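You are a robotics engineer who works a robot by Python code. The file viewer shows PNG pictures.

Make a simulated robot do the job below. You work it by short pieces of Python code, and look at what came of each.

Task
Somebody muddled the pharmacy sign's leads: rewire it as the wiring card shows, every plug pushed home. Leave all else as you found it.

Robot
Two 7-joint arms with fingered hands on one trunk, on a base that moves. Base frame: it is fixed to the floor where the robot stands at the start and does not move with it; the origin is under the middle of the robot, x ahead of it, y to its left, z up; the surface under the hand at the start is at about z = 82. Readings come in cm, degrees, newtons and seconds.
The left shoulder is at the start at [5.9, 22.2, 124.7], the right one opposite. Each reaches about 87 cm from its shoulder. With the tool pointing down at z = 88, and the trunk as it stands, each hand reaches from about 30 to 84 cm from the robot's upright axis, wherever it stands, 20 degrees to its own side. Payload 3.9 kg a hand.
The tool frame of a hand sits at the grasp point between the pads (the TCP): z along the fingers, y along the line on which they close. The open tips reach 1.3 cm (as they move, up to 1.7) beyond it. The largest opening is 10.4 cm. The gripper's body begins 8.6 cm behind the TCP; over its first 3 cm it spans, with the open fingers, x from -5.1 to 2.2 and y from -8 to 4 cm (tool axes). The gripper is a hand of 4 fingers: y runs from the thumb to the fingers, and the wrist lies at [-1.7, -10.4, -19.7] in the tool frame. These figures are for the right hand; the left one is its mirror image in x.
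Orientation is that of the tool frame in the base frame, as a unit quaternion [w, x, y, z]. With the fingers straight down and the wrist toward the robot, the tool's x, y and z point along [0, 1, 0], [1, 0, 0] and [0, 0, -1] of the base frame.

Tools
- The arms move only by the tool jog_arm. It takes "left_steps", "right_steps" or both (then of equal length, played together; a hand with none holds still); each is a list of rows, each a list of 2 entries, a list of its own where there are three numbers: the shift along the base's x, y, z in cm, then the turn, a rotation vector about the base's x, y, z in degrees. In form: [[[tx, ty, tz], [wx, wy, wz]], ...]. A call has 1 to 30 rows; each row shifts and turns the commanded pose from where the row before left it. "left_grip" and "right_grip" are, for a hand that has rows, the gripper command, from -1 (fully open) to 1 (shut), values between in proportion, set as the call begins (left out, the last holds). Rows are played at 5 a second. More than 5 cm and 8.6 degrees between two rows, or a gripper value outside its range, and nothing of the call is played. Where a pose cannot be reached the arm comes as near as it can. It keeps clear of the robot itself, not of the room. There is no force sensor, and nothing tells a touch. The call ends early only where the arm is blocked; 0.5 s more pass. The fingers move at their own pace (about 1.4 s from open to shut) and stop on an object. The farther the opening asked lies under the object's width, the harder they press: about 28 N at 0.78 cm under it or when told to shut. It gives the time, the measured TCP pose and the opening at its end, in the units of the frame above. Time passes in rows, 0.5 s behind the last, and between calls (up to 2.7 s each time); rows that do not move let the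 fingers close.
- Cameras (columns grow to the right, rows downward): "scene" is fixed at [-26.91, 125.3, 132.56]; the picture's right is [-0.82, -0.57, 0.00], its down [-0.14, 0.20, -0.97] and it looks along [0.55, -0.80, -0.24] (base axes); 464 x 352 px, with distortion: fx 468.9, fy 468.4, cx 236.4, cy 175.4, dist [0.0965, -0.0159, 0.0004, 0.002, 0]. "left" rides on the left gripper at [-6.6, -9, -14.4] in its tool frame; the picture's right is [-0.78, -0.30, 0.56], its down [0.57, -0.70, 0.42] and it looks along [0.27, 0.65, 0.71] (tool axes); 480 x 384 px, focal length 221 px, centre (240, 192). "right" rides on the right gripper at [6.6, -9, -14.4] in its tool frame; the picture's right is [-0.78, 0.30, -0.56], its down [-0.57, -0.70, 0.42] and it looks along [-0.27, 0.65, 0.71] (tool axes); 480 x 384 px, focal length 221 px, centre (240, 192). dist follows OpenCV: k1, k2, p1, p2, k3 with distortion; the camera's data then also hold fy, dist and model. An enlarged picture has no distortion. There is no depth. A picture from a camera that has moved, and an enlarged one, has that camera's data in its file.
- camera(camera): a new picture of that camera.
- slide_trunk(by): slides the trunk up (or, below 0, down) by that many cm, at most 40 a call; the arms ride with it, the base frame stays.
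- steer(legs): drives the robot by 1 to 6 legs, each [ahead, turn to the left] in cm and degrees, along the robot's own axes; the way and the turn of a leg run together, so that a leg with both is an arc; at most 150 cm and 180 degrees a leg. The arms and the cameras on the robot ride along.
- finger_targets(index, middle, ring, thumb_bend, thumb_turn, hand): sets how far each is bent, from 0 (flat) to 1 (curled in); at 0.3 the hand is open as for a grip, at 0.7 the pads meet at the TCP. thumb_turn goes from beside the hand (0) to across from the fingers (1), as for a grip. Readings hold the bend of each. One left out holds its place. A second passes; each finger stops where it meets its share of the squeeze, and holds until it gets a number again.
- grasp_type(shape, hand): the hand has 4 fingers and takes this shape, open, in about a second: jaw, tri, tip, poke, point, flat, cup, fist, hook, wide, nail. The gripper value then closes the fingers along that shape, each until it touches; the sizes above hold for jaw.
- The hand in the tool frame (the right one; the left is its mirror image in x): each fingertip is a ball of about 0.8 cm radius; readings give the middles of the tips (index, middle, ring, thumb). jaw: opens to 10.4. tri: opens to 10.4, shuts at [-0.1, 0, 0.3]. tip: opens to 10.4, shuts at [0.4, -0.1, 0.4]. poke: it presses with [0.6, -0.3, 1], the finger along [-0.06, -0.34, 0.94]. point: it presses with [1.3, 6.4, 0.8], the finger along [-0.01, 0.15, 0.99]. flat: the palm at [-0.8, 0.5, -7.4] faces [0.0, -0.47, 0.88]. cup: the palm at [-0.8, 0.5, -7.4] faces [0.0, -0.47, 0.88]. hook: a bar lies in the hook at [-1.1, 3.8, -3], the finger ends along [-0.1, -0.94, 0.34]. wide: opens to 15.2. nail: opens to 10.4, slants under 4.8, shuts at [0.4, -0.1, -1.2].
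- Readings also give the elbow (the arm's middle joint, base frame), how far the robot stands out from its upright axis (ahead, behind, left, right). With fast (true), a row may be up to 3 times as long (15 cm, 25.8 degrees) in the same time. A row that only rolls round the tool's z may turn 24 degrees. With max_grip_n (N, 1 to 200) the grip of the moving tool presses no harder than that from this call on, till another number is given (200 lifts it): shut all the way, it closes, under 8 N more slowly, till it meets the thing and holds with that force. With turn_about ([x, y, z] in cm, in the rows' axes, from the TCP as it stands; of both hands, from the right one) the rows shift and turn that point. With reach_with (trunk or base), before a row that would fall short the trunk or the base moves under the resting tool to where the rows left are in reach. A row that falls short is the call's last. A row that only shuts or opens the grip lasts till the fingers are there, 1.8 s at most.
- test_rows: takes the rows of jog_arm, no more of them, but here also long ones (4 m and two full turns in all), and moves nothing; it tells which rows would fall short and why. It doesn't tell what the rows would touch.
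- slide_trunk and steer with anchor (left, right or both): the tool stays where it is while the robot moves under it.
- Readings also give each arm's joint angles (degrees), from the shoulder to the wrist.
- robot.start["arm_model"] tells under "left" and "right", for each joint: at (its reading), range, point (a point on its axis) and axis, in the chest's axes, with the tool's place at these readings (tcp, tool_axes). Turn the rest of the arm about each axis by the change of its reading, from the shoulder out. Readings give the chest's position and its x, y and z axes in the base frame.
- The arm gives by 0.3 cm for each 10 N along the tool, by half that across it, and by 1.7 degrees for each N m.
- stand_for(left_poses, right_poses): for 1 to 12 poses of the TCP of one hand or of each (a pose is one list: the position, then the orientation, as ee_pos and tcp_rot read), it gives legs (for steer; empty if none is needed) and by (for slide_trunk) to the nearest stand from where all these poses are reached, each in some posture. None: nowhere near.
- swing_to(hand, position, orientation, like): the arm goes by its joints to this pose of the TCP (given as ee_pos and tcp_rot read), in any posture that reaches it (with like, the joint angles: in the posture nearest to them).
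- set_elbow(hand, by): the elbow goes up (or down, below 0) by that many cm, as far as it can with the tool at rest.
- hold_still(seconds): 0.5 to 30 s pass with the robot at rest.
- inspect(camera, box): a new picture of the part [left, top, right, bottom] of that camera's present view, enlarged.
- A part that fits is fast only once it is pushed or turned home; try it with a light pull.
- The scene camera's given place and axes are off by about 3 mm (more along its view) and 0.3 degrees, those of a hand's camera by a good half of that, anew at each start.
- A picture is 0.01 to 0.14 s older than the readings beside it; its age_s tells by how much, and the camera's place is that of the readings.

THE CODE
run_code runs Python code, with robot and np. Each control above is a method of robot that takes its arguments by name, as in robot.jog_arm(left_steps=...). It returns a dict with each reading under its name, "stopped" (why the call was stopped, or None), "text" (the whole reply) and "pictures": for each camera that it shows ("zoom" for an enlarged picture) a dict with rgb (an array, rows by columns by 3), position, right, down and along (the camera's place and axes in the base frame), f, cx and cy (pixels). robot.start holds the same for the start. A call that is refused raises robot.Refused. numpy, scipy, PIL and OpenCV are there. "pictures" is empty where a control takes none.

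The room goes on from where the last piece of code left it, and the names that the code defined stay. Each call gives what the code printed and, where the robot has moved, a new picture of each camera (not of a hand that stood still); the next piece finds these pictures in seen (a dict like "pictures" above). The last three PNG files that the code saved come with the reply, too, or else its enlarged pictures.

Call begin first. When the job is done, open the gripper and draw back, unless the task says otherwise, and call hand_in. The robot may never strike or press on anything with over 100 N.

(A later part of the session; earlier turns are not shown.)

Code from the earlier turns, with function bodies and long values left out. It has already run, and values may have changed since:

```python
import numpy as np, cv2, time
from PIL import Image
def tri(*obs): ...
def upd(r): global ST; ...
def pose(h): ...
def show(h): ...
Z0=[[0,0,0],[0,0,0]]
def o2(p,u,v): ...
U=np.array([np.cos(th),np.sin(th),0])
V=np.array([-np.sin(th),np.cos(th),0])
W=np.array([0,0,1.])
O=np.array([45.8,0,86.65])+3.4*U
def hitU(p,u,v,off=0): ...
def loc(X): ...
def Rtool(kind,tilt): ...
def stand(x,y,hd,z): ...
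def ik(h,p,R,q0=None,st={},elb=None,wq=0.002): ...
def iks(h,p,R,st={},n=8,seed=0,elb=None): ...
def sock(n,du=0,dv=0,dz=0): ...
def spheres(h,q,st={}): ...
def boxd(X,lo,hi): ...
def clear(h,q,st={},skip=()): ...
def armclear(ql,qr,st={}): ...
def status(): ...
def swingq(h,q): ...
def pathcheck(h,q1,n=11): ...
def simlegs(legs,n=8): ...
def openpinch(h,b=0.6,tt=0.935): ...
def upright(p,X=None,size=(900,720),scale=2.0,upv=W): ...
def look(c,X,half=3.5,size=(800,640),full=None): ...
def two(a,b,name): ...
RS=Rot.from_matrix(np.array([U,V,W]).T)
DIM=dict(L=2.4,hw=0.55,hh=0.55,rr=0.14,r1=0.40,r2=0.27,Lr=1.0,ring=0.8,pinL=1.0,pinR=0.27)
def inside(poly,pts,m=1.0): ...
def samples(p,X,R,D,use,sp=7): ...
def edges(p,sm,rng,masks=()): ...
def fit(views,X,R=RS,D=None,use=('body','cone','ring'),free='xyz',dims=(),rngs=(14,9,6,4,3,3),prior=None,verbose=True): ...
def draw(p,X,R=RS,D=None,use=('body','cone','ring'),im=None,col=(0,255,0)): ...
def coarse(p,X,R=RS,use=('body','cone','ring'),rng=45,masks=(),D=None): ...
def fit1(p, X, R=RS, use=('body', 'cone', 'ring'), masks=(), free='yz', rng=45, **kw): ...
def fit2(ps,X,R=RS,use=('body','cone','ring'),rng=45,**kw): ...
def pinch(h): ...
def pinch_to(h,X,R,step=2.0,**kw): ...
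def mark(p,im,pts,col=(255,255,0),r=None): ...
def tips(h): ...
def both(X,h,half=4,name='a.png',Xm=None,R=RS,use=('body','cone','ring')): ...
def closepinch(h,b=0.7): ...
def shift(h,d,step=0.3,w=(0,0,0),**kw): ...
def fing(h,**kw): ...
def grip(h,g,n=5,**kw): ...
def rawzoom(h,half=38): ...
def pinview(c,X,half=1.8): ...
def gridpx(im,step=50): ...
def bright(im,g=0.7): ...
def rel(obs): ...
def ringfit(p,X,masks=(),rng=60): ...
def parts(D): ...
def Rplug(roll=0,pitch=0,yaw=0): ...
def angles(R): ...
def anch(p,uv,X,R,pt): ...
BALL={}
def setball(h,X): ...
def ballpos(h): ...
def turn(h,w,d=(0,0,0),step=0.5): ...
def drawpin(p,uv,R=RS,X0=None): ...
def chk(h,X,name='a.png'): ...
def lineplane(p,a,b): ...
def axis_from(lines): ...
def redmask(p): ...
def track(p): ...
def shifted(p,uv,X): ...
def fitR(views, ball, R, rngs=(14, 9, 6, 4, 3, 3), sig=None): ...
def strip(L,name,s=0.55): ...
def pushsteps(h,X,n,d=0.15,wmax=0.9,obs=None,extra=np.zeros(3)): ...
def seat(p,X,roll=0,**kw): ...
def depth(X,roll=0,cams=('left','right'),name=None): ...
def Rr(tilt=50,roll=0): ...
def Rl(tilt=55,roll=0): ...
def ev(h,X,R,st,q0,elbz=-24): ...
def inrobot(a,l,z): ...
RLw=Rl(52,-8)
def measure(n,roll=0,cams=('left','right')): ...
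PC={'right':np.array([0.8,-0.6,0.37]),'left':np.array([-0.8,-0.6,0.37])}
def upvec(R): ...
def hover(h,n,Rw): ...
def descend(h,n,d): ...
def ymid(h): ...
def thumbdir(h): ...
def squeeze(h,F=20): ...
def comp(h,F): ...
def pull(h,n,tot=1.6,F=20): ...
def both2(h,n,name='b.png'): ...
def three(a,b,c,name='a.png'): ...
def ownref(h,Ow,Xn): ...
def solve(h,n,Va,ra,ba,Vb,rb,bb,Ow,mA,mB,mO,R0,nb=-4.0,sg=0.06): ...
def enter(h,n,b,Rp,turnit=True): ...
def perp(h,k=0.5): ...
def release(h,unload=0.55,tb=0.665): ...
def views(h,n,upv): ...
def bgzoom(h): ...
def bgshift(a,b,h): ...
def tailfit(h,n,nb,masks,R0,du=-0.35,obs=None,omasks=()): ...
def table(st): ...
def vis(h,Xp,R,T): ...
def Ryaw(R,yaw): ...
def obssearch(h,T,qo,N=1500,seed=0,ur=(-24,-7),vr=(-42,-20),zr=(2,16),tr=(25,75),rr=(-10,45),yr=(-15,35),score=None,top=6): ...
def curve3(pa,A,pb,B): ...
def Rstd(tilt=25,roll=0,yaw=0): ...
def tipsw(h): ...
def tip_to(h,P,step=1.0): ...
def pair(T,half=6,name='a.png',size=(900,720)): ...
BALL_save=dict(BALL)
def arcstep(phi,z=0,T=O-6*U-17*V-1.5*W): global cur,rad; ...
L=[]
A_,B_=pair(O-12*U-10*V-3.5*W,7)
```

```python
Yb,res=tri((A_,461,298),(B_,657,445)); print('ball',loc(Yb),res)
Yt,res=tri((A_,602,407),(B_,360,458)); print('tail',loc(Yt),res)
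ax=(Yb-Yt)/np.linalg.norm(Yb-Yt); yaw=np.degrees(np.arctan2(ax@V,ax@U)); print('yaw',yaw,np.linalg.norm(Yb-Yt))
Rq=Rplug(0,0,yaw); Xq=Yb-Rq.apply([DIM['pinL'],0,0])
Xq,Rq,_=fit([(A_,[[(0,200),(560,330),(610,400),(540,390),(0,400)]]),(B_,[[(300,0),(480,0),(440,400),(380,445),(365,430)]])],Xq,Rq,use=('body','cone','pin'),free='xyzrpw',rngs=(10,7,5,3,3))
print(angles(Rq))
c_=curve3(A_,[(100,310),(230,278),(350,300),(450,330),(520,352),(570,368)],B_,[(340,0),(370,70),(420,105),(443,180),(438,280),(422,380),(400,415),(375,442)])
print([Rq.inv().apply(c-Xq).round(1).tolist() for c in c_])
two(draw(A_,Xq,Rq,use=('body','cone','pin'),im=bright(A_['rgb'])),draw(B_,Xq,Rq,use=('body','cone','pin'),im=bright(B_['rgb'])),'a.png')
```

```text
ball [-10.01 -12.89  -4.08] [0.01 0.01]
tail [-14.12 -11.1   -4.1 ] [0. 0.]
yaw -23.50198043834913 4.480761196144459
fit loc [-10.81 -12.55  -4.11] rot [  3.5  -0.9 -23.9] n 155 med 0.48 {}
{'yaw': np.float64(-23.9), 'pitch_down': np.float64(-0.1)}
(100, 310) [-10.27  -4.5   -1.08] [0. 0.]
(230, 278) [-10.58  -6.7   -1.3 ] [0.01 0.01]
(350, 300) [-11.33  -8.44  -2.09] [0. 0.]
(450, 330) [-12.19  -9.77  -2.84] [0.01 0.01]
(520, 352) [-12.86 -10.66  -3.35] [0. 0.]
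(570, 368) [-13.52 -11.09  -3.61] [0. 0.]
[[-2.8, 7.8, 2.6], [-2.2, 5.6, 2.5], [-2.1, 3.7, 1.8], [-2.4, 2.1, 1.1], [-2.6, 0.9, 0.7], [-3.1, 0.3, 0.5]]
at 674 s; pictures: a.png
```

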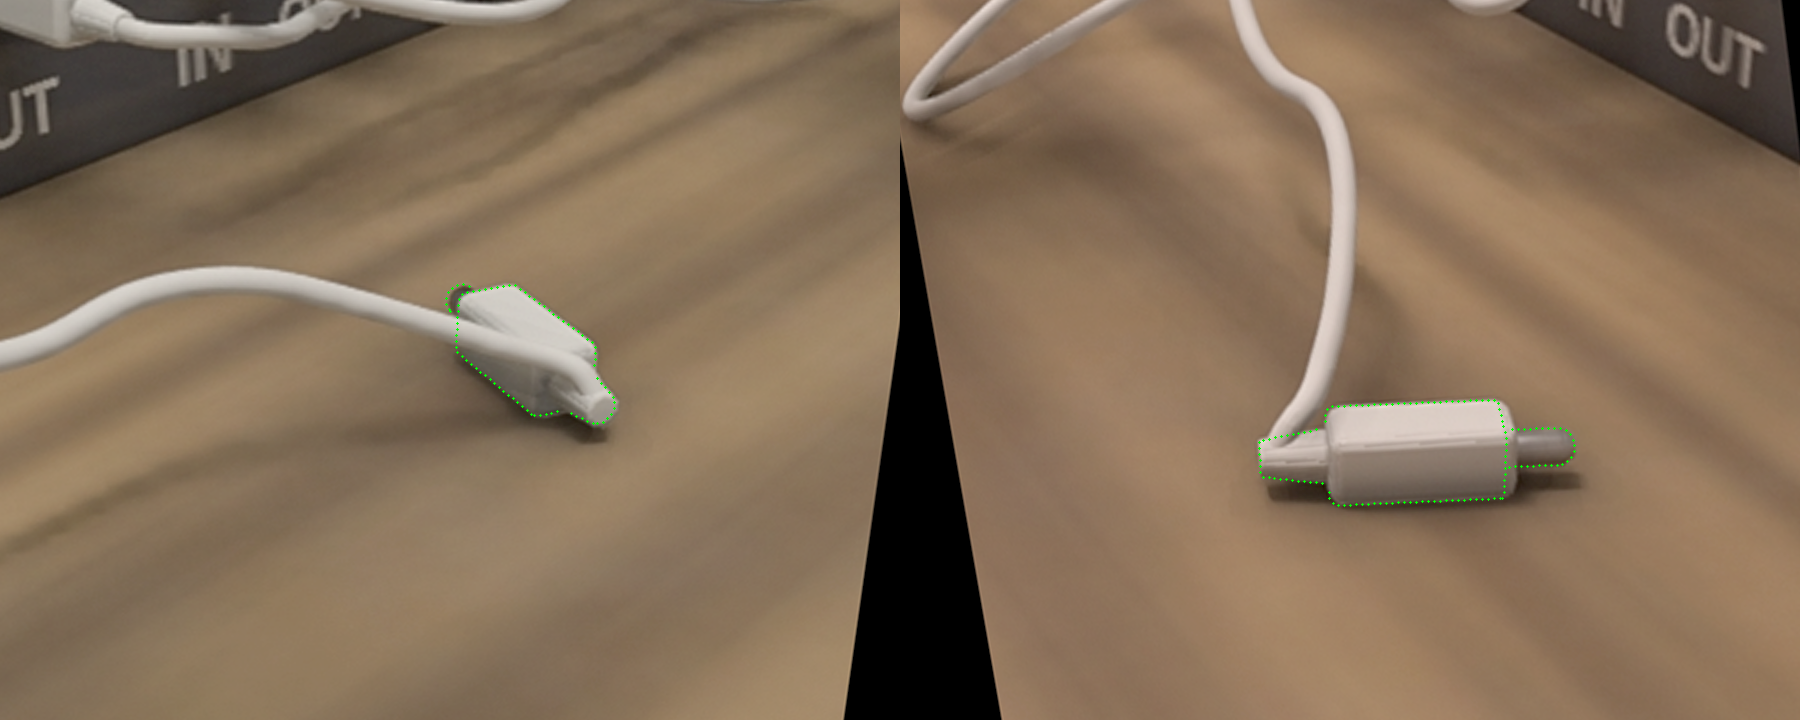

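```python
Rg=Ryaw(Rl(52,0),-23.9); G=Xq+Rq.apply([-1.35,0,0]); G[2]=O[2]-3.72
fing('left',index=0.635,thumb_bend=0.585)
pinch_to('left',G+Rq.apply([0.5,2,7]),Rg,step=1.5); status()
pinch_to('left',G+Rq.apply([0.6,0,3.2]),Rg,step=1.0); status(); show('left')
upd(robot.hold_still(seconds=0.5))
def pairm(T,half,h='left',name='a.png'):
    a=look('left',T,half,size=(900,720)); b=look('right',T,half,size=(900,720))
    two(gridpx(mark(a,bright(a['rgb'],0.75),tips(h),r=0.8)),gridpx(mark(b,bright(b['rgb'],0.75),tips(h),r=0.8)),name); return a,b
A_,B_=pairm(G+1*W,4.5)
Y=fit([A_],Xq,Rq,use=('body','cone'),free='xy',rngs=(20,12,7,4,3))[0]; print(Rq.inv().apply(Y-Xq))
```

```text
{'index': 0.635, 'thumb_bend': 0.585} [0.63, 0.95, 0.97, 0.58, 0.94] [-0.74, 1.79, 0.37] [-0.95, -2.61, 0.3] 2.8 pinch [-13.85   3.1    7.1 ]
clear L (7.6, 'table', 'tips') R (6.4, 'side', 'fore') arms (7.4, 'knuck', 'knuck')
clear L (3.5, 'table', 'tips') R (6.4, 'side', 'fore') arms (7.5, 'knuck', 'knuck')
left [ 38.9  -13.77  87.04] axes [[0.583, -0.192, 0.79], [-0.315, -0.949, 0.002], [0.749, -0.25, -0.613]] w 2.79 j [41.8, 44.5, -78.9, 113.4, -8.9, -37.3, 6.7] elb [28.11, 35.18, 104.64]
fit loc [-11.02 -12.13  -4.11] rot [  3.5  -0.9 -23.9] n 101 med 0.54 {}
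[-0.36  0.29 -0.02]
at 680 s; pictures: scene, left, a.png
```

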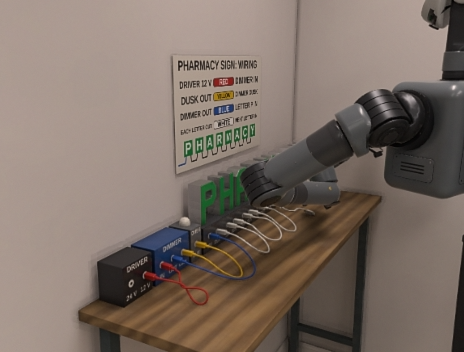

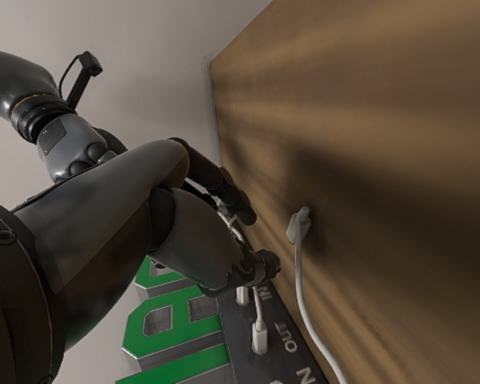

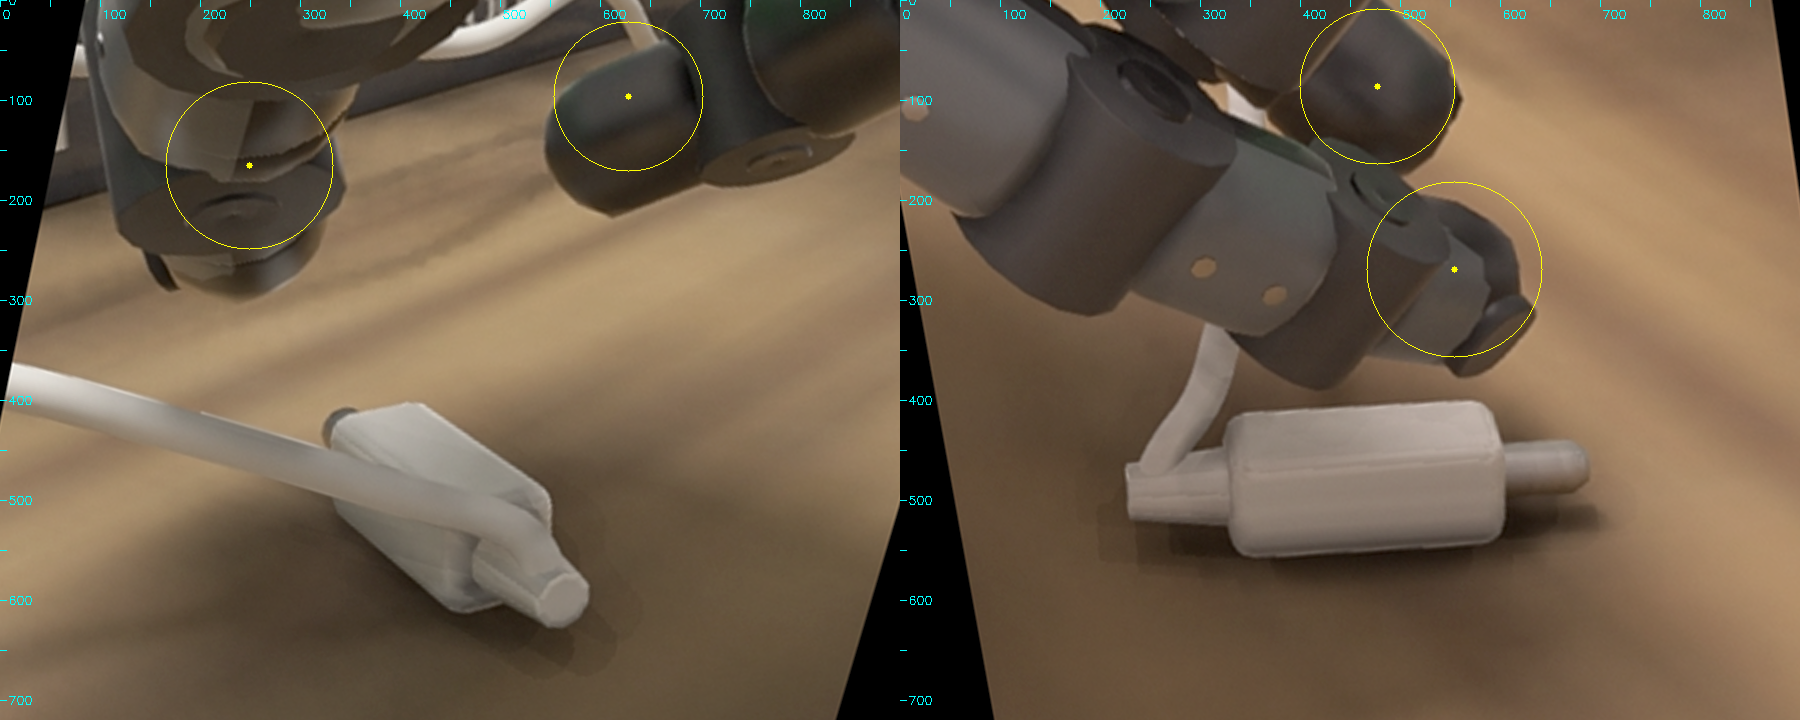

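```python
shift('left',-1.7*W,0.4); I1=pairm(G+0.5*W,4.5,name='b.png')
shift('left',-1.2*W+Rq.apply([-0.45,0,0]),0.3); upd(robot.hold_still(seconds=0.5)); I2=pairm(G+0.5*W,4.5)
```

```text
left pinch [-11.82 -12.27  -2.28] tips [-0.74, 1.79, 0.37] [-0.95, -2.61, 0.3] 2.79
left pinch [-12.36 -12.09  -3.52] tips [-0.74, 1.79, 0.37] [-0.95, -2.61, 0.3] 2.79
at 683 s; pictures: scene, left, b.png, a.png
```

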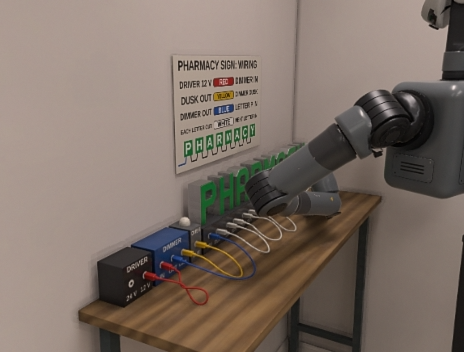

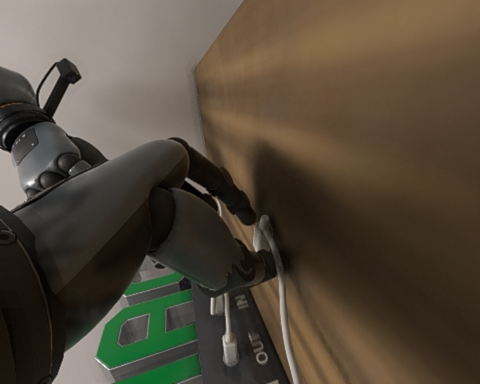

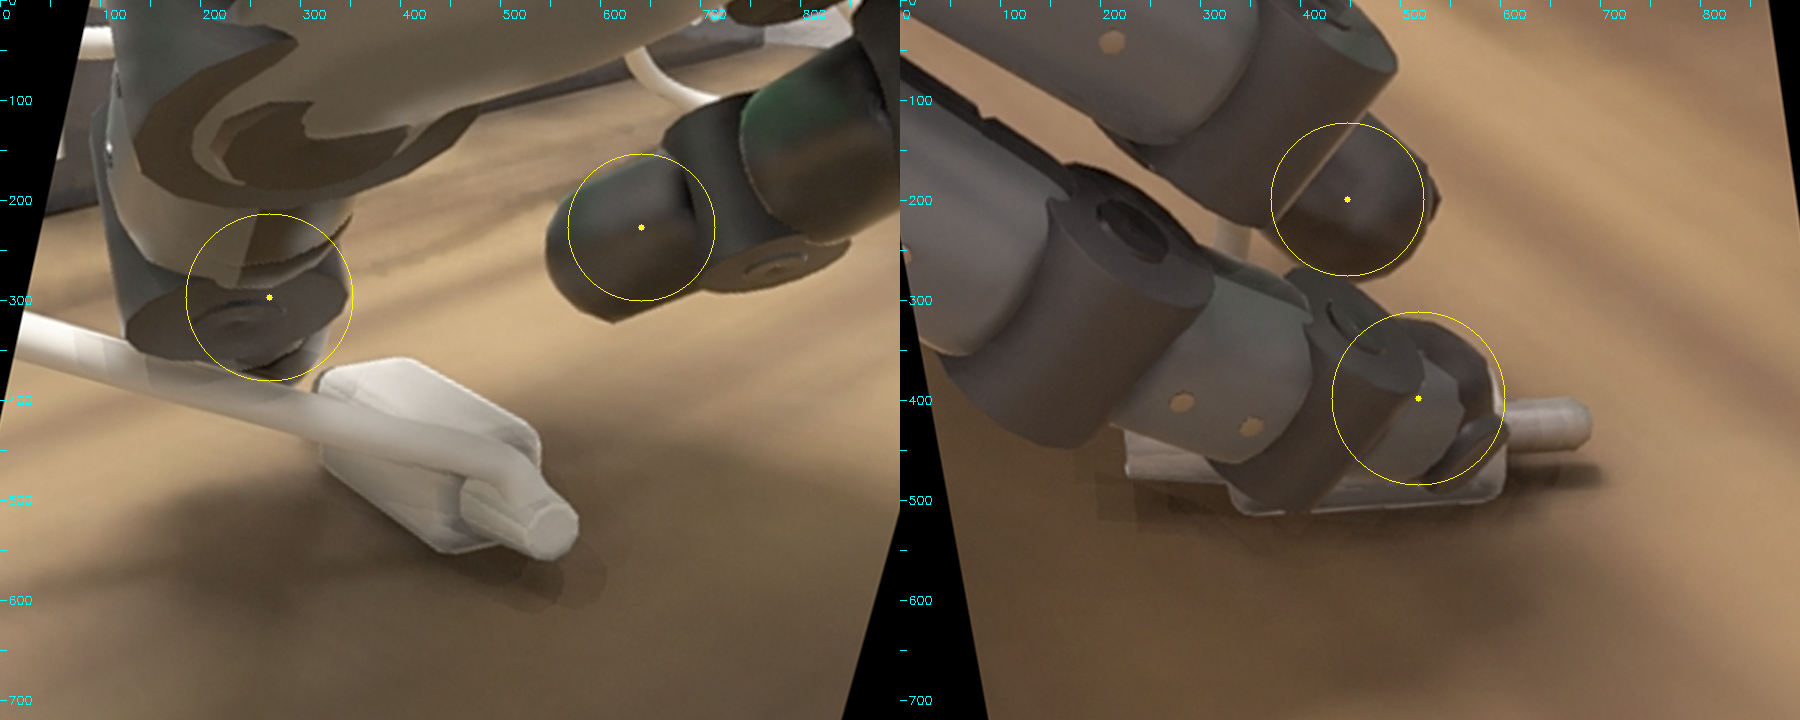

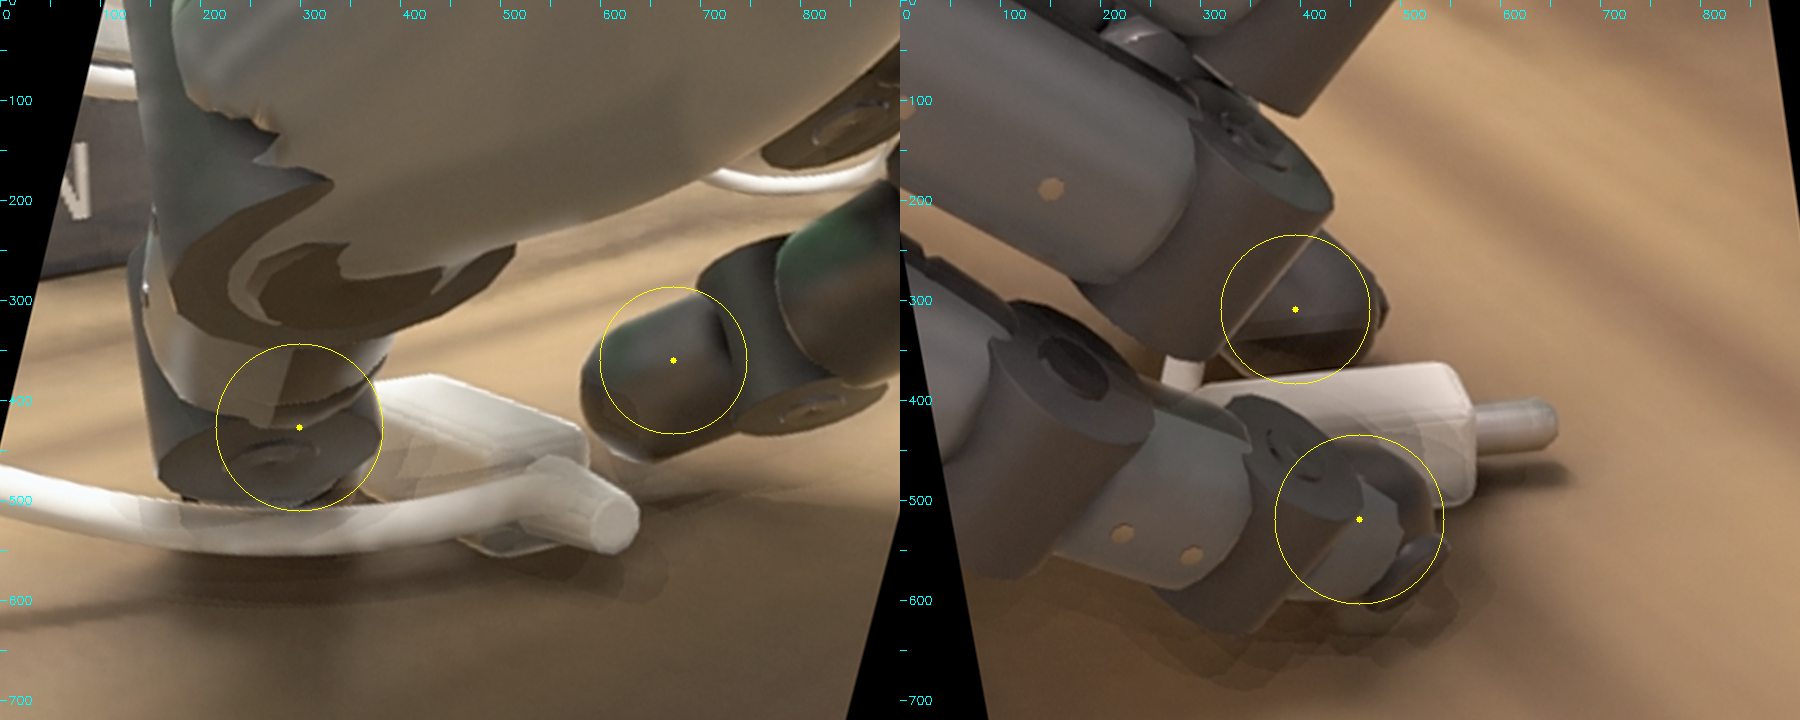

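```python
shift('left',-0.27*W+Rq.apply([-0.1,0.15,0]),0.1)
upd(robot.jog_arm(left_steps=[Z0],max_grip_n=26))
fing('left',index=0.68,thumb_bend=0.65); I1=pairm(G+0.5*W,3.5,name='b.png')
fing('left',index=0.85,thumb_bend=0.9); I2=pairm(G+0.5*W,3.5)
```

```text
left pinch [-12.37 -11.92  -3.65] tips [-0.74, 1.79, 0.37] [-1.02, -2.45, 0.44] 2.7
{'index': 0.68, 'thumb_bend': 0.65} [0.68, 0.95, 0.97, 0.68, 0.94] [-0.82, 1.04, 0.3] [-1.05, -1.67, 0.38] 1.14 pinch [-12.07 -11.97  -3.56]
{'index': 0.85, 'thumb_bend': 0.9} [0.68, 0.95, 0.97, 0.69, 0.96] [-0.75, 1.15, 0.43] [-0.78, -1.05, 0.25] 0.81 pinch [-12.24 -11.97  -3.72]
at 687 s; pictures: scene, left, b.png, a.png
```

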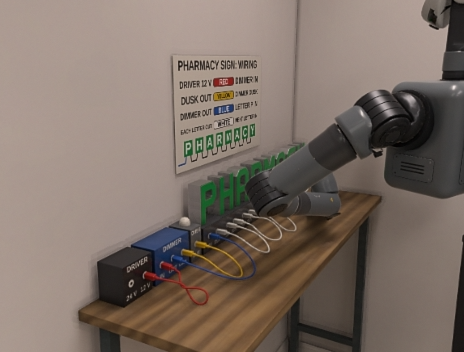

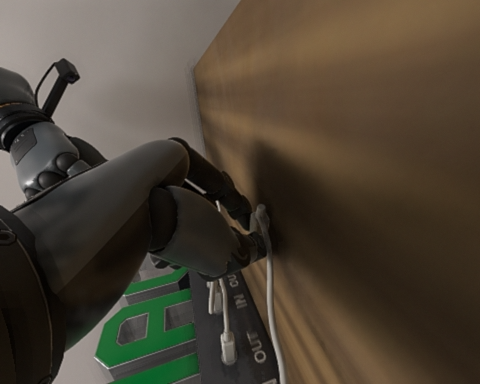

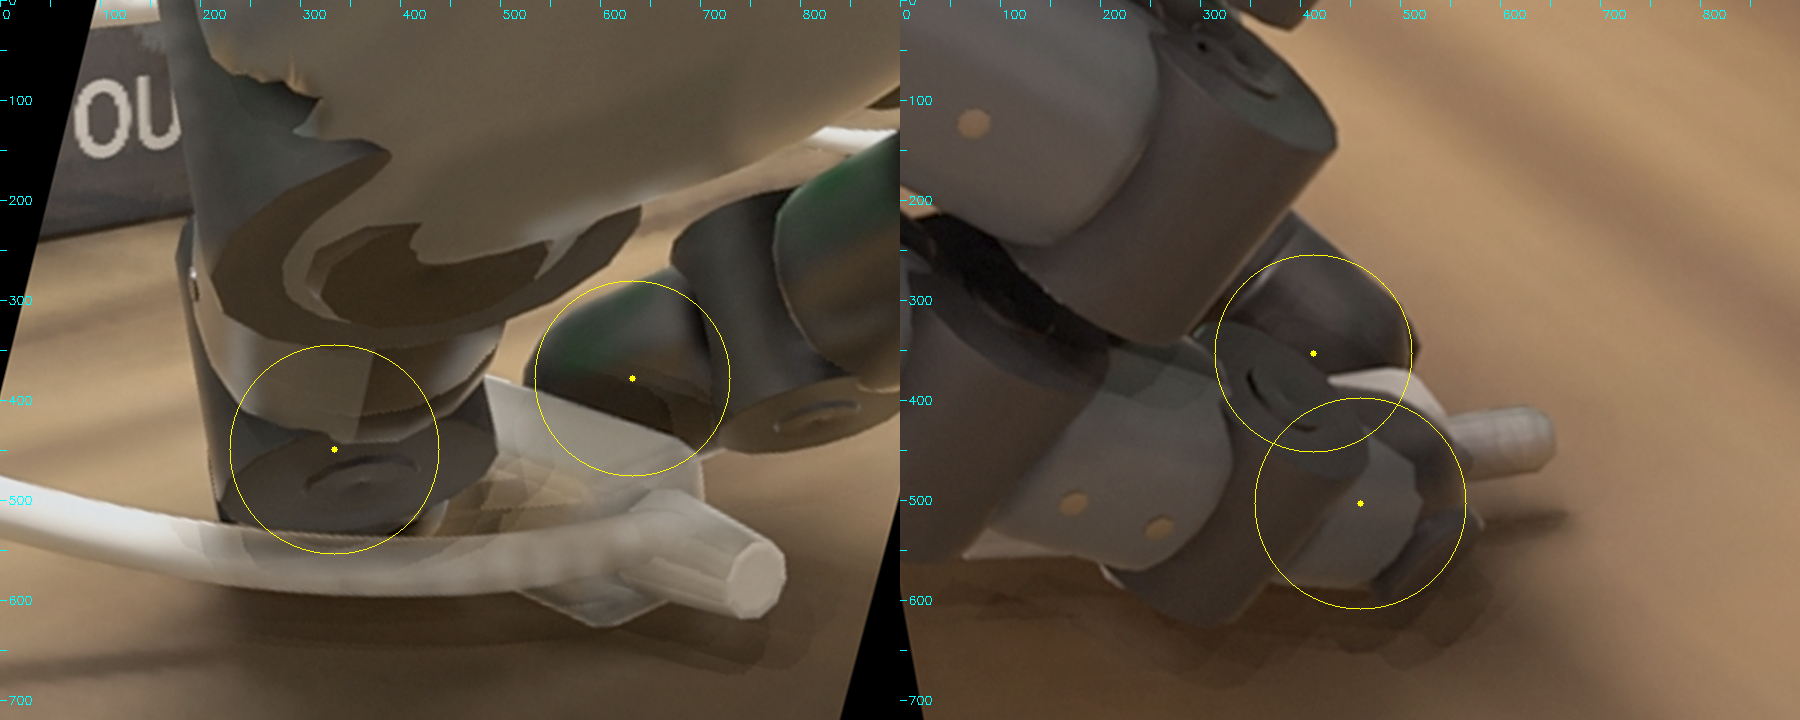

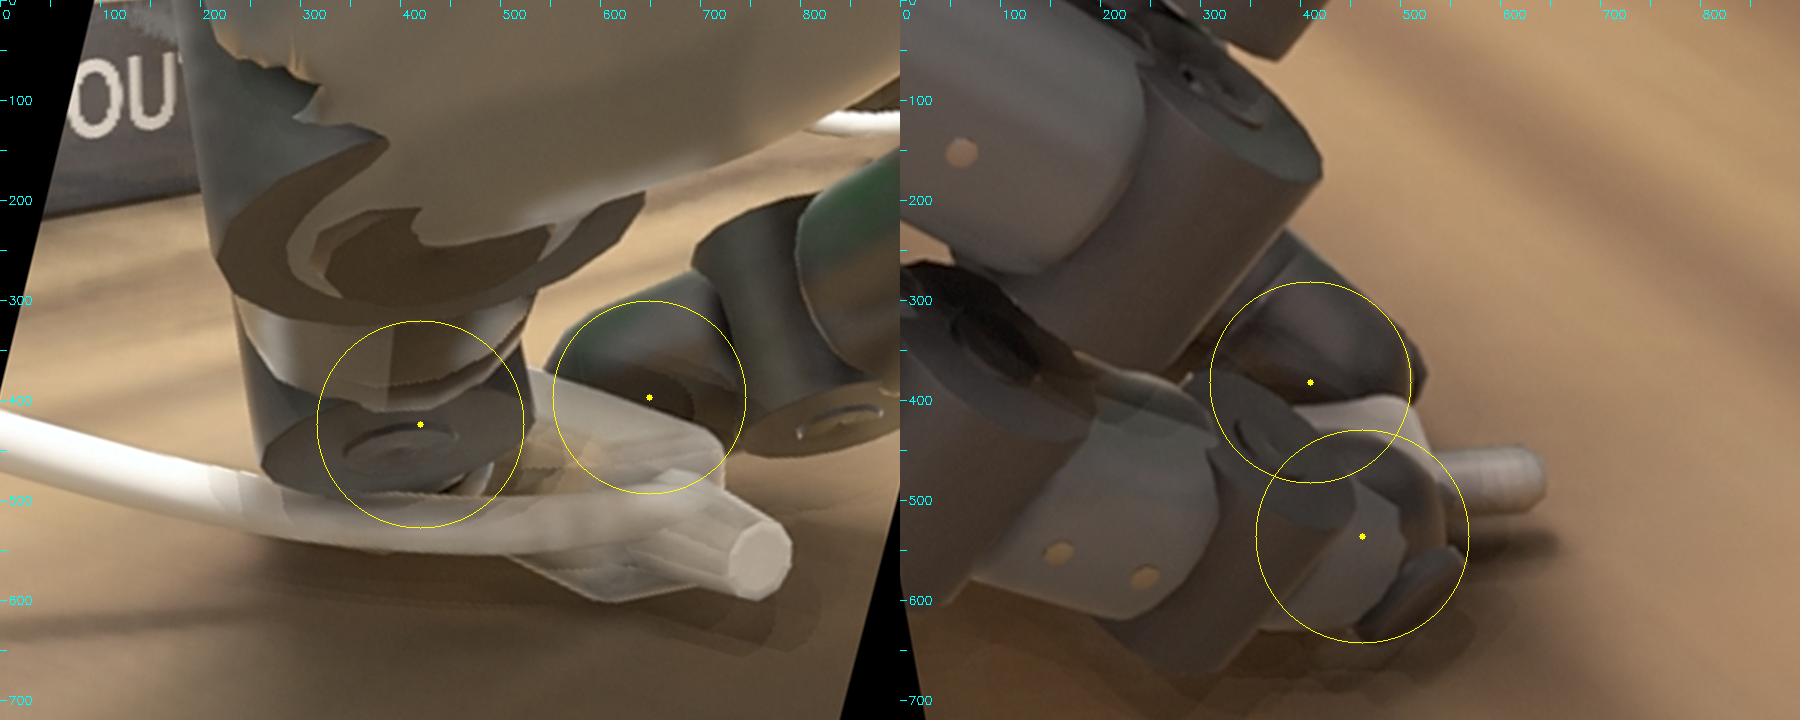

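```python
setball('left',pinch('left')+Rq.apply([1.55,-0.6,-0.3]))
shift('left',3.5*W,0.7)
pinch_to('left',O-8*U-8*V+1.5*W,Rl(52,-5),step=1.0); status()
pinch_to('right',sock('Mi',-7.5,-17.5,6),Rr(50,2),step=2); status(); show('left')
upd(robot.hold_still(seconds=0.5))
A_,B_=pairm(pinch('left')-0.5*U,4)
```

```text
ball in tool [-0.11 -0.02  1.8 ]
left pinch [-12.23 -11.9   -0.34] tips [-0.75, 1.15, 0.43] [-1.26, -1.11, 0.31] 0.82
clear L (5.6, 'table', 'tips') R (6.4, 'side', 'fore') arms (9.4, 'knuck', 'knuck')
clear L (5.6, 'table', 'tips') R (6.4, 'rail', 'tips') arms (6.4, 'knuck', 'knuck')
left [42.07 -8.99 89.13] axes [[0.608, 0.131, 0.783], [0.095, -0.991, 0.093], [0.788, 0.018, -0.615]] w 0.81 j [33.2, 42.0, -71.2, 115.6, -18.9, -56.1, 18.7] elb [24.99, 35.68, 101.68]
at 692 s; pictures: scene, right, left, a.png
```

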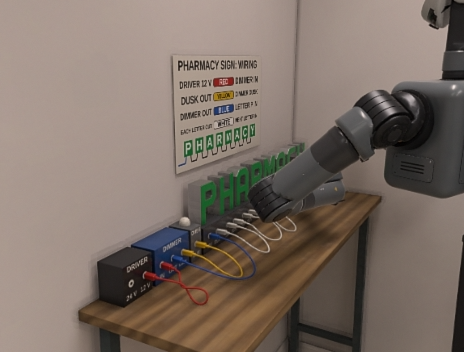

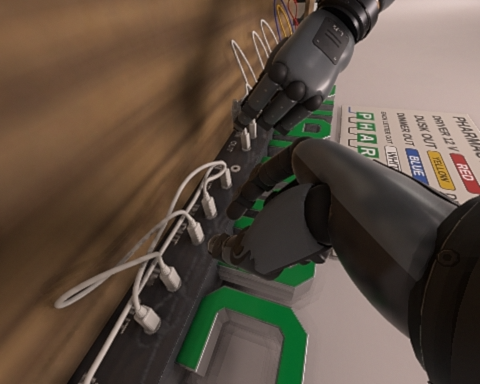

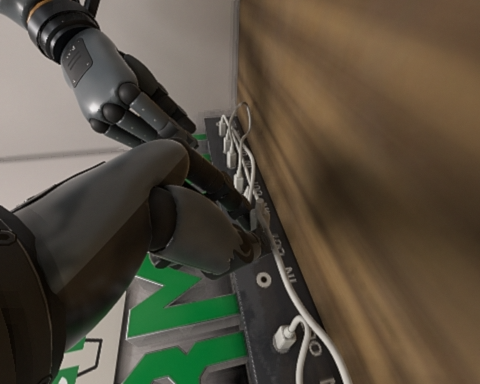

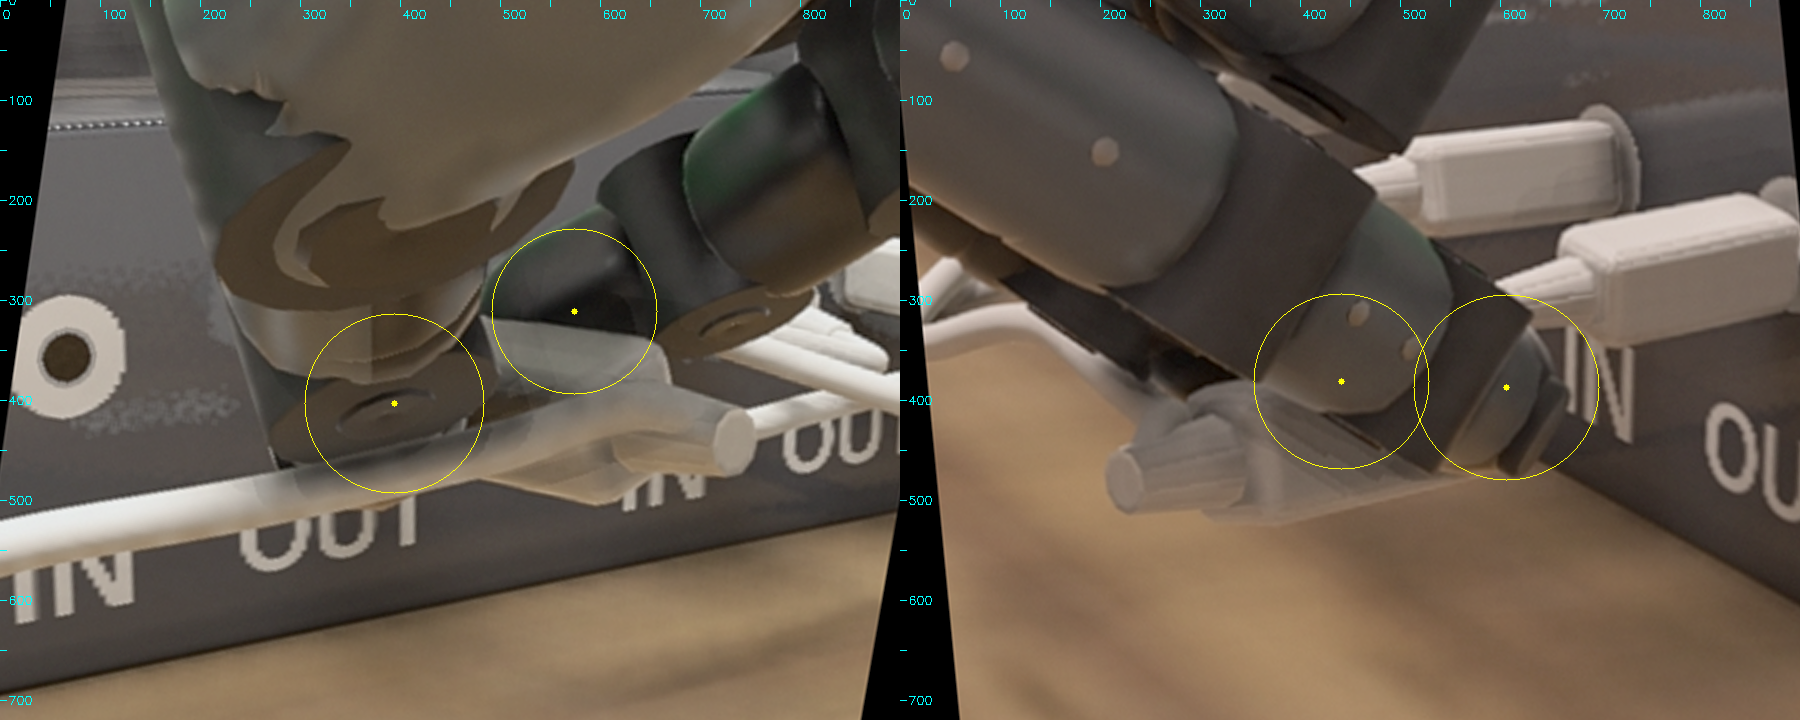

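```python
Yt,res=tri((A_,734,443),(B_,224,485)); print('tail',loc(Yt),res, loc(pinch('left')))
print(DIM)
mA_=[[(0,0),(900,0),(900,400),(765,400),(680,330),(490,305),(480,440),(0,580)],[(0,500),(600,380),(730,395),(715,420),(600,440),(0,580)]]
mB_=[[(0,0),(900,0),(900,500),(560,490),(440,470),(340,385),(200,420),(0,400)]]
best=None
for yaw in (8,16,24):
  for pt in (-5,5):
    Rq=Rplug(0,pt,yaw); Xq=Yt+Rq.apply([3.65,0,0])
    Xq,Rq,_=fit([(A_,mA_),(B_,mB_)],Xq,Rq,use=('body','cone'),free='xyzrpw',rngs=(14,10,7,5,3,3)); print(angles(Rq))
two(draw(A_,Xq,Rq,use=('body','cone','pin'),im=bright(A_['rgb'])),draw(B_,Xq,Rq,use=('body','cone','pin'),im=bright(B_['rgb'])),'a.png')
```

```text
tail [-11.35  -9.12   1.23] [0.03 0.03] [-8.16 -8.07  1.56]
{'L': 2.6, 'hw': 0.572, 'hh': 0.572, 'rr': 0.14, 'r1': 0.42, 'r2': 0.27, 'Lr': 1.0, 'ring': 0.8, 'pinL': 0.85, 'pinR': 0.28, 'gap': 0.2}
fit loc [-7.86 -8.54  1.12] rot [-11.2   1.2  10.7] n 115 med 0.33 {}
{'yaw': np.float64(10.5), 'pitch_down': np.float64(2.2)}
fit loc [-7.75 -8.51  1.07] rot [-16.7   1.2  11. ] n 126 med 0.51 {}
{'yaw': np.float64(10.7), 'pitch_down': np.float64(2.7)}
fit loc [-7.9  -8.13  1.2 ] rot [-14.6  -1.1  16.4] n 103 med 0.58 {}
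{'yaw': np.float64(16.4), 'pitch_down': np.float64(1.0)}
fit loc [-7.75 -8.5   1.07] rot [-16.1   1.1  11.2] n 123 med 0.53 {}
{'yaw': np.float64(10.9), 'pitch_down': np.float64(2.7)}
fit loc [-8.06 -7.82  1.3 ] rot [-11.5  -3.3  22.9] n 98 med 0.52 {}
{'yaw': np.float64(23.1), 'pitch_down': np.float64(-1.0)}
fit loc [-8.16 -7.57  0.79] rot [14.7 11.5 25.6] n 80 med 1.01 {}
{'yaw': np.float64(27.0), 'pitch_down': np.float64(7.8)}
at 692 s; pictures: a.png
```

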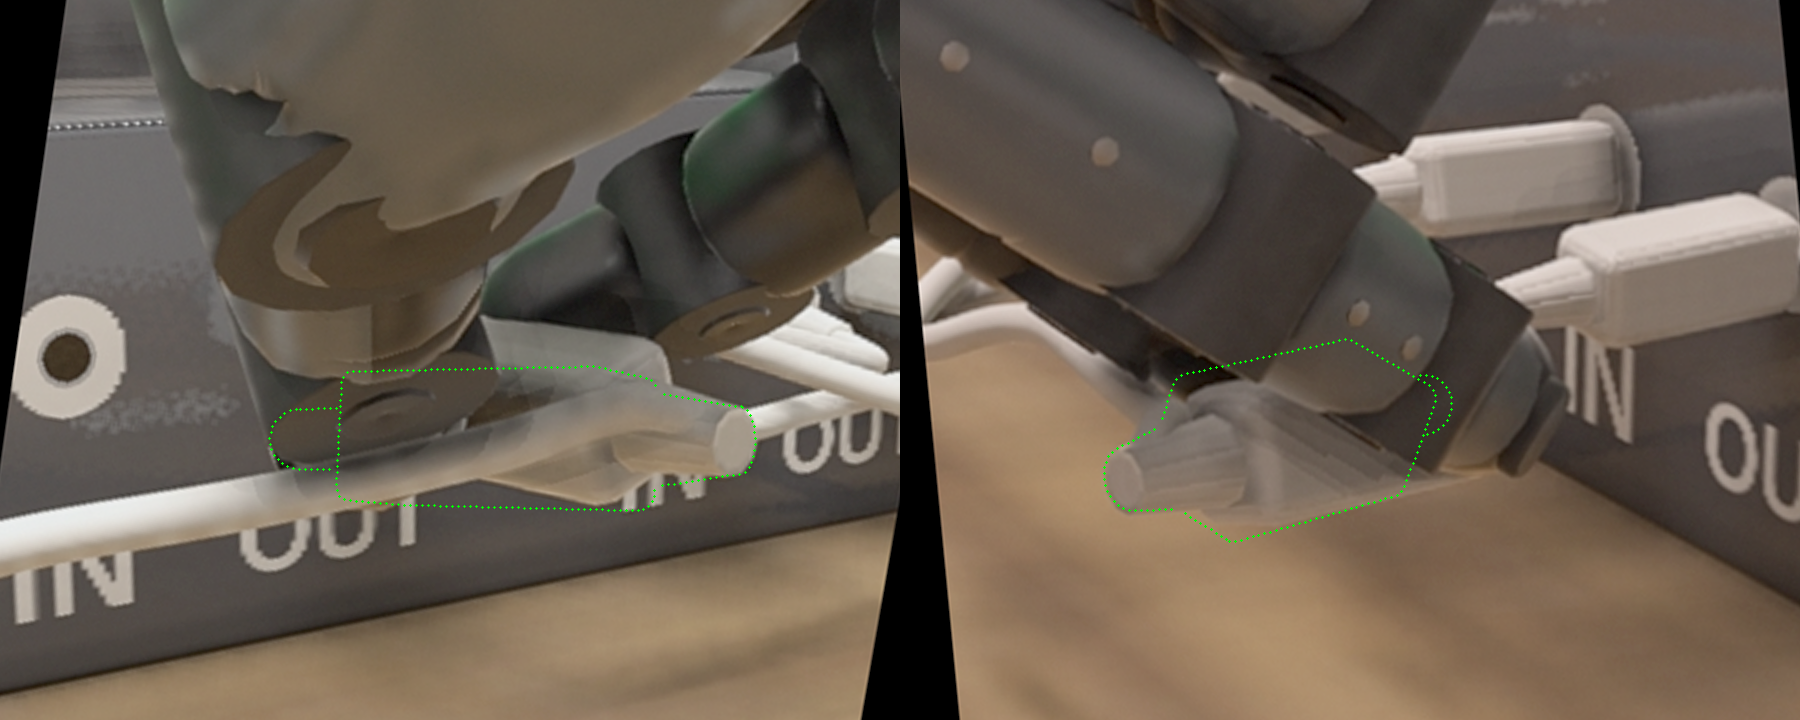

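```python
Rq=Rplug(-16,2.6,10.8); Xq=O+RS.apply([-7.77,-8.5,1.07]); setball('left',Xq+Rq.apply([0.85,0,0]))
p_,R_=pose('left'); TAILL=R_.inv().apply(Xq+Rq.apply([-3.6,0,0])-p_)
Ru=Ryaw(Rl(52,-5),-50)
for P in [(-11,-24,4),(-12,-28,4)]:
    qL,e,pts=ik('left',O+RS.apply(P)-Ru.apply(PC['left']),Ru); print(P,qL.round(0),round(e,2),pts[3].round(0),clear('left',qL))
    for PR,RR_ in [((-9,-38,16),Rr(52,32)),((-8,-39,20),Rr(52,35)),((-24,-36,8),Ryaw(Rr(62,35),0)),((-20,-37,16),Rr(55,35))]:
        q,e,pts=ik('right',O+RS.apply(PR)-RR_.apply(PC['right']),RR_); print('   ',PR,q.round(0),round(e,2),clear('right',q),armclear(qL,q),[round(vis('right',O+RS.apply(PR),RR_,O+RS.apply(t))[0]) for t in [(-14,-24,3.5),(-9,-14,1),(-4,-2,0)]])
```

```text
ball in tool [-0.48 -0.38  1.67]
(-11, -24, 4) [ 70.  37. -93.  91.  -4.   1.  20.] 0.0 [ 34.  26. 114.] (7.8, 'letters', 'fore')
    (-9, -38, 16) [  27.   46.   -7.  110.   68.  -81. -111.] 0.0 (3.6, 'side', 'cam') (7.2, 'knuck', 'knuck') [51, 42, 34]
    (-8, -39, 20) [  33.   48.   -8.  108.   68.  -84. -110.] 0.0 (3.0, 'side', 'cam') (10.4, 'knuck', 'knuck') [33, 48, 44]
    (-24, -36, 8) [ -14.   38.   12.  134.   69.  -73. -133.] 0.0 (4.5, 'side', 'cam') (8.2, 'knuck', 'curl') [-42, -45, -48]
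    (-20, -37, 16) [   5.   46.   10.  131.   70.  -84. -115.] 0.0 (4.6, 'side', 'cam') (8.4, 'knuck', 'curl') [8, -3, -16]
(-12, -28, 4) [ 73.  30. -94.  84.  -1.  -0.  20.] 0.0 [ 34.  22. 114.] (8.1, 'table', 'tips')
    (-9, -38, 16) [  27.   46.   -7.  110.   68.  -81. -111.] 0.0 (3.6, 'side', 'cam') (4.6, 'knuck', 'knuck') [51, 42, 34]
    (-8, -39, 20) [  33.   48.   -8.  108.   68.  -84. -110.] 0.0 (3.0, 'side', 'cam') (8.2, 'knuck', 'knuck') [33, 48, 44]
    (-24, -36, 8) [ -14.   38.   12.  134.   69.  -73. -133.] 0.0 (4.5, 'side', 'cam') (4.9, 'knuck', 'curl') [-42, -45, -48]
    (-20, -37, 16) [   5.   46.   10.  131.   70.  -84. -115.] 0.0 (4.6, 'side', 'cam') (5.2, 'knuck', 'curl') [8, -3, -16]
at 692 s; pictures: none, as the robot has not moved
```

```python
pinch_to('right',O-8*U-30*V+13*W,Rr(52,25),step=2); status()
pinch_to('right',O-8*U-36*V+19*W,Rr(52,33),step=2); status(); show('right')
Ru=Ryaw(Rl(52,-5),-44)
pinch_to('left',O-11*U-13*V+4*W,Ryaw(Rl(52,-5),-20),step=1.2)
pinch_to('left',O-12*U-22*V+4*W,Ru,step=1.2); status(); show('left')
def taildist():
    p_,R_=pose('left'); t=p_+R_.apply(TAILL); return np.linalg.norm(t-(O-3.8*U-2.1*V-0.2*W)),loc(t)
print(taildist())
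a=look('right',O-9*U-12*V+1*W,13,size=(1300,900)); Image.fromarray(bright(a['rgb'],0.85)).save('a.png')
```

```text
clear L (5.5, 'table', 'tips') R (8.6, 'letters', 'tips') arms (10.7, 'knuck', 'knuck')
clear L (5.7, 'table', 'tips') R (5.7, 'side', 'cam') arms (18.0, 'knuck', 'knuck')
right [ 44.81 -35.21 106.06] axes [[-0.574, -0.49, -0.656], [-0.084, 0.832, -0.548], [0.815, -0.259, -0.519]] w 1.97 j [32.0, 44.8, -8.7, 111.0, 65.8, -84.2, -107.0] elb [0.52, -38.9, 104.65]
clear L (8.3, 'table', 'tips') R (5.7, 'side', 'cam') arms (9.0, 'knuck', 'knuck')
left [ 39.16 -23.28  91.67] axes [[0.522, -0.331, 0.786], [-0.624, -0.776, 0.088], [0.581, -0.537, -0.612]] w 0.81 j [61.4, 39.7, -85.4, 102.2, 13.4, -13.9, -3.3] elb [32.45, 28.91, 110.95]
(np.float64(22.028088605134247), array([-15.04, -20.62,   3.76]))
at 699 s; pictures: scene, right, left, a.png
```

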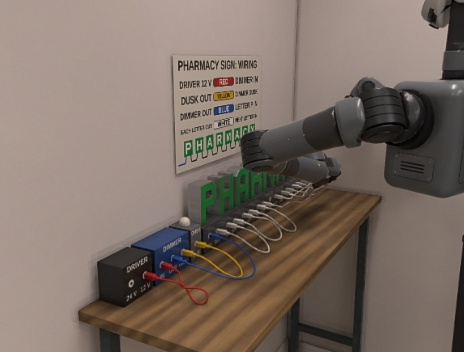

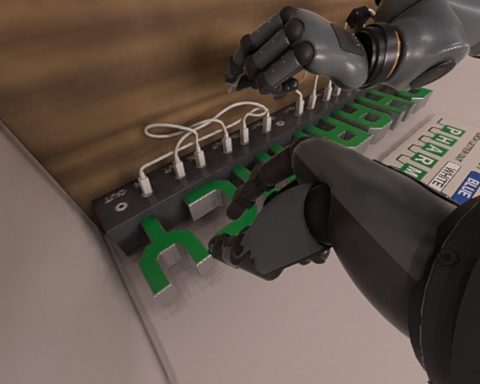

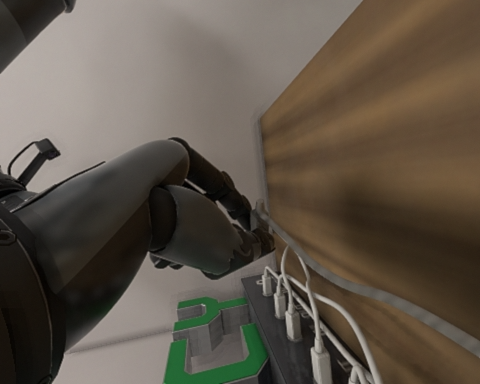

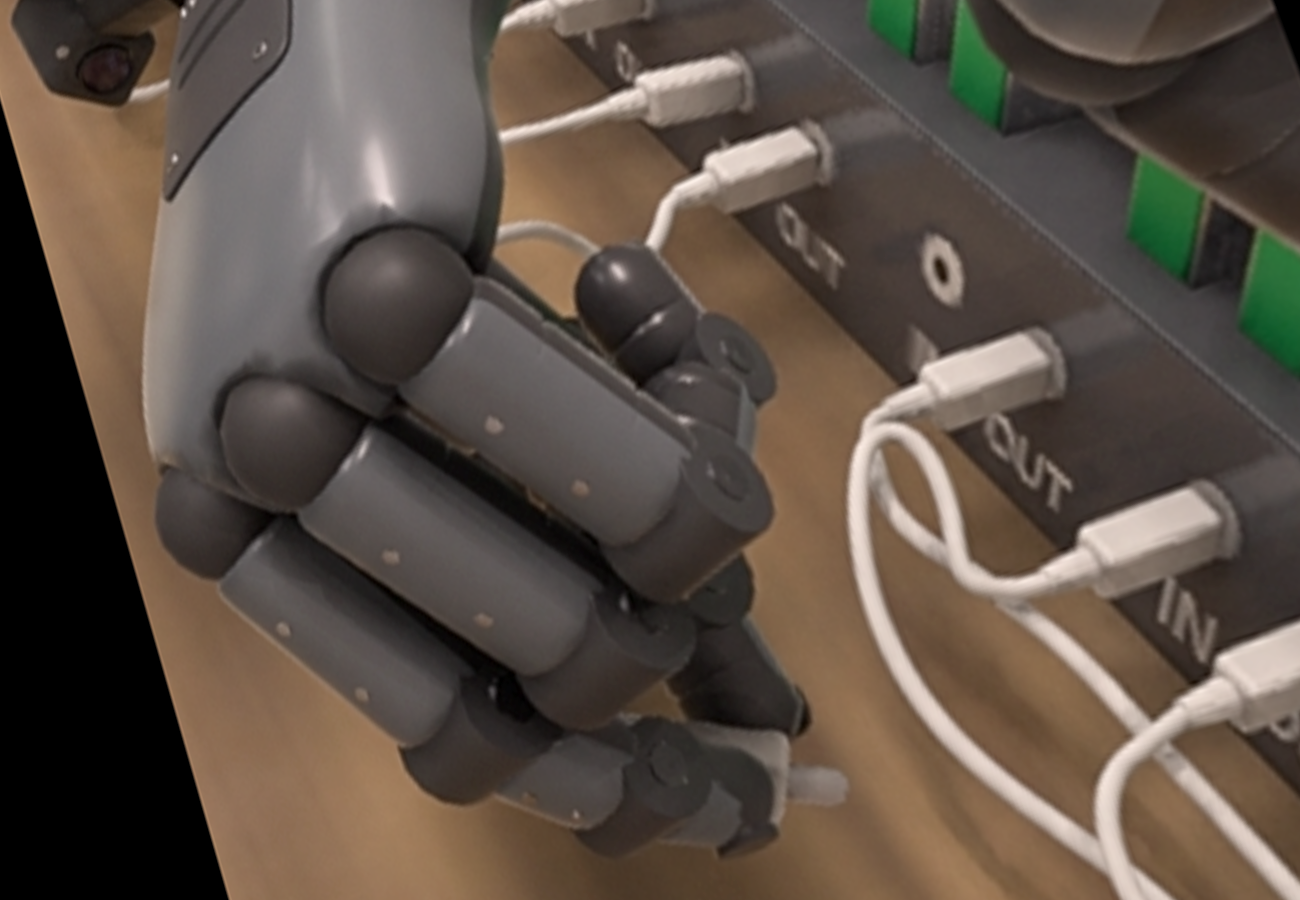

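```python
def kink():
    p_,R_=pose('left'); t=p_+R_.apply(TAILL); print(taildist())
    return [look('left',t+2*V,4.5,size=(720,576)),look('right',O-4*U-2*V,4,size=(720,576))]
L=kink()
for i in range(3):
    shift('left',-1.1*V+0.2*U-0.2*W,0.3); L+=kink()
strip(L[0::2]+L[1::2],'a.png',0.62)
```

```text
(np.float64(22.028088605134247), array([-15.04, -20.62,   3.76]))
left pinch [-11.83 -23.11   3.7 ] tips [-0.81, 1.16, 0.36] [-1.26, -1.11, 0.31] 0.81
(np.float64(22.79433030510146), array([-14.86, -21.71,   3.35]))
left pinch [-11.66 -24.26   3.6 ] tips [-0.81, 1.16, 0.36] [-1.26, -1.11, 0.31] 0.81
(np.float64(23.691536852073042), array([-14.69, -22.86,   3.25]))
left pinch [-11.38 -25.35   3.41] tips [-0.81, 1.16, 0.36] [-1.26, -1.11, 0.31] 0.81
(np.float64(24.517218151916033), array([-14.41, -23.96,   3.06]))
at 702 s; pictures: scene, left, a.png
```

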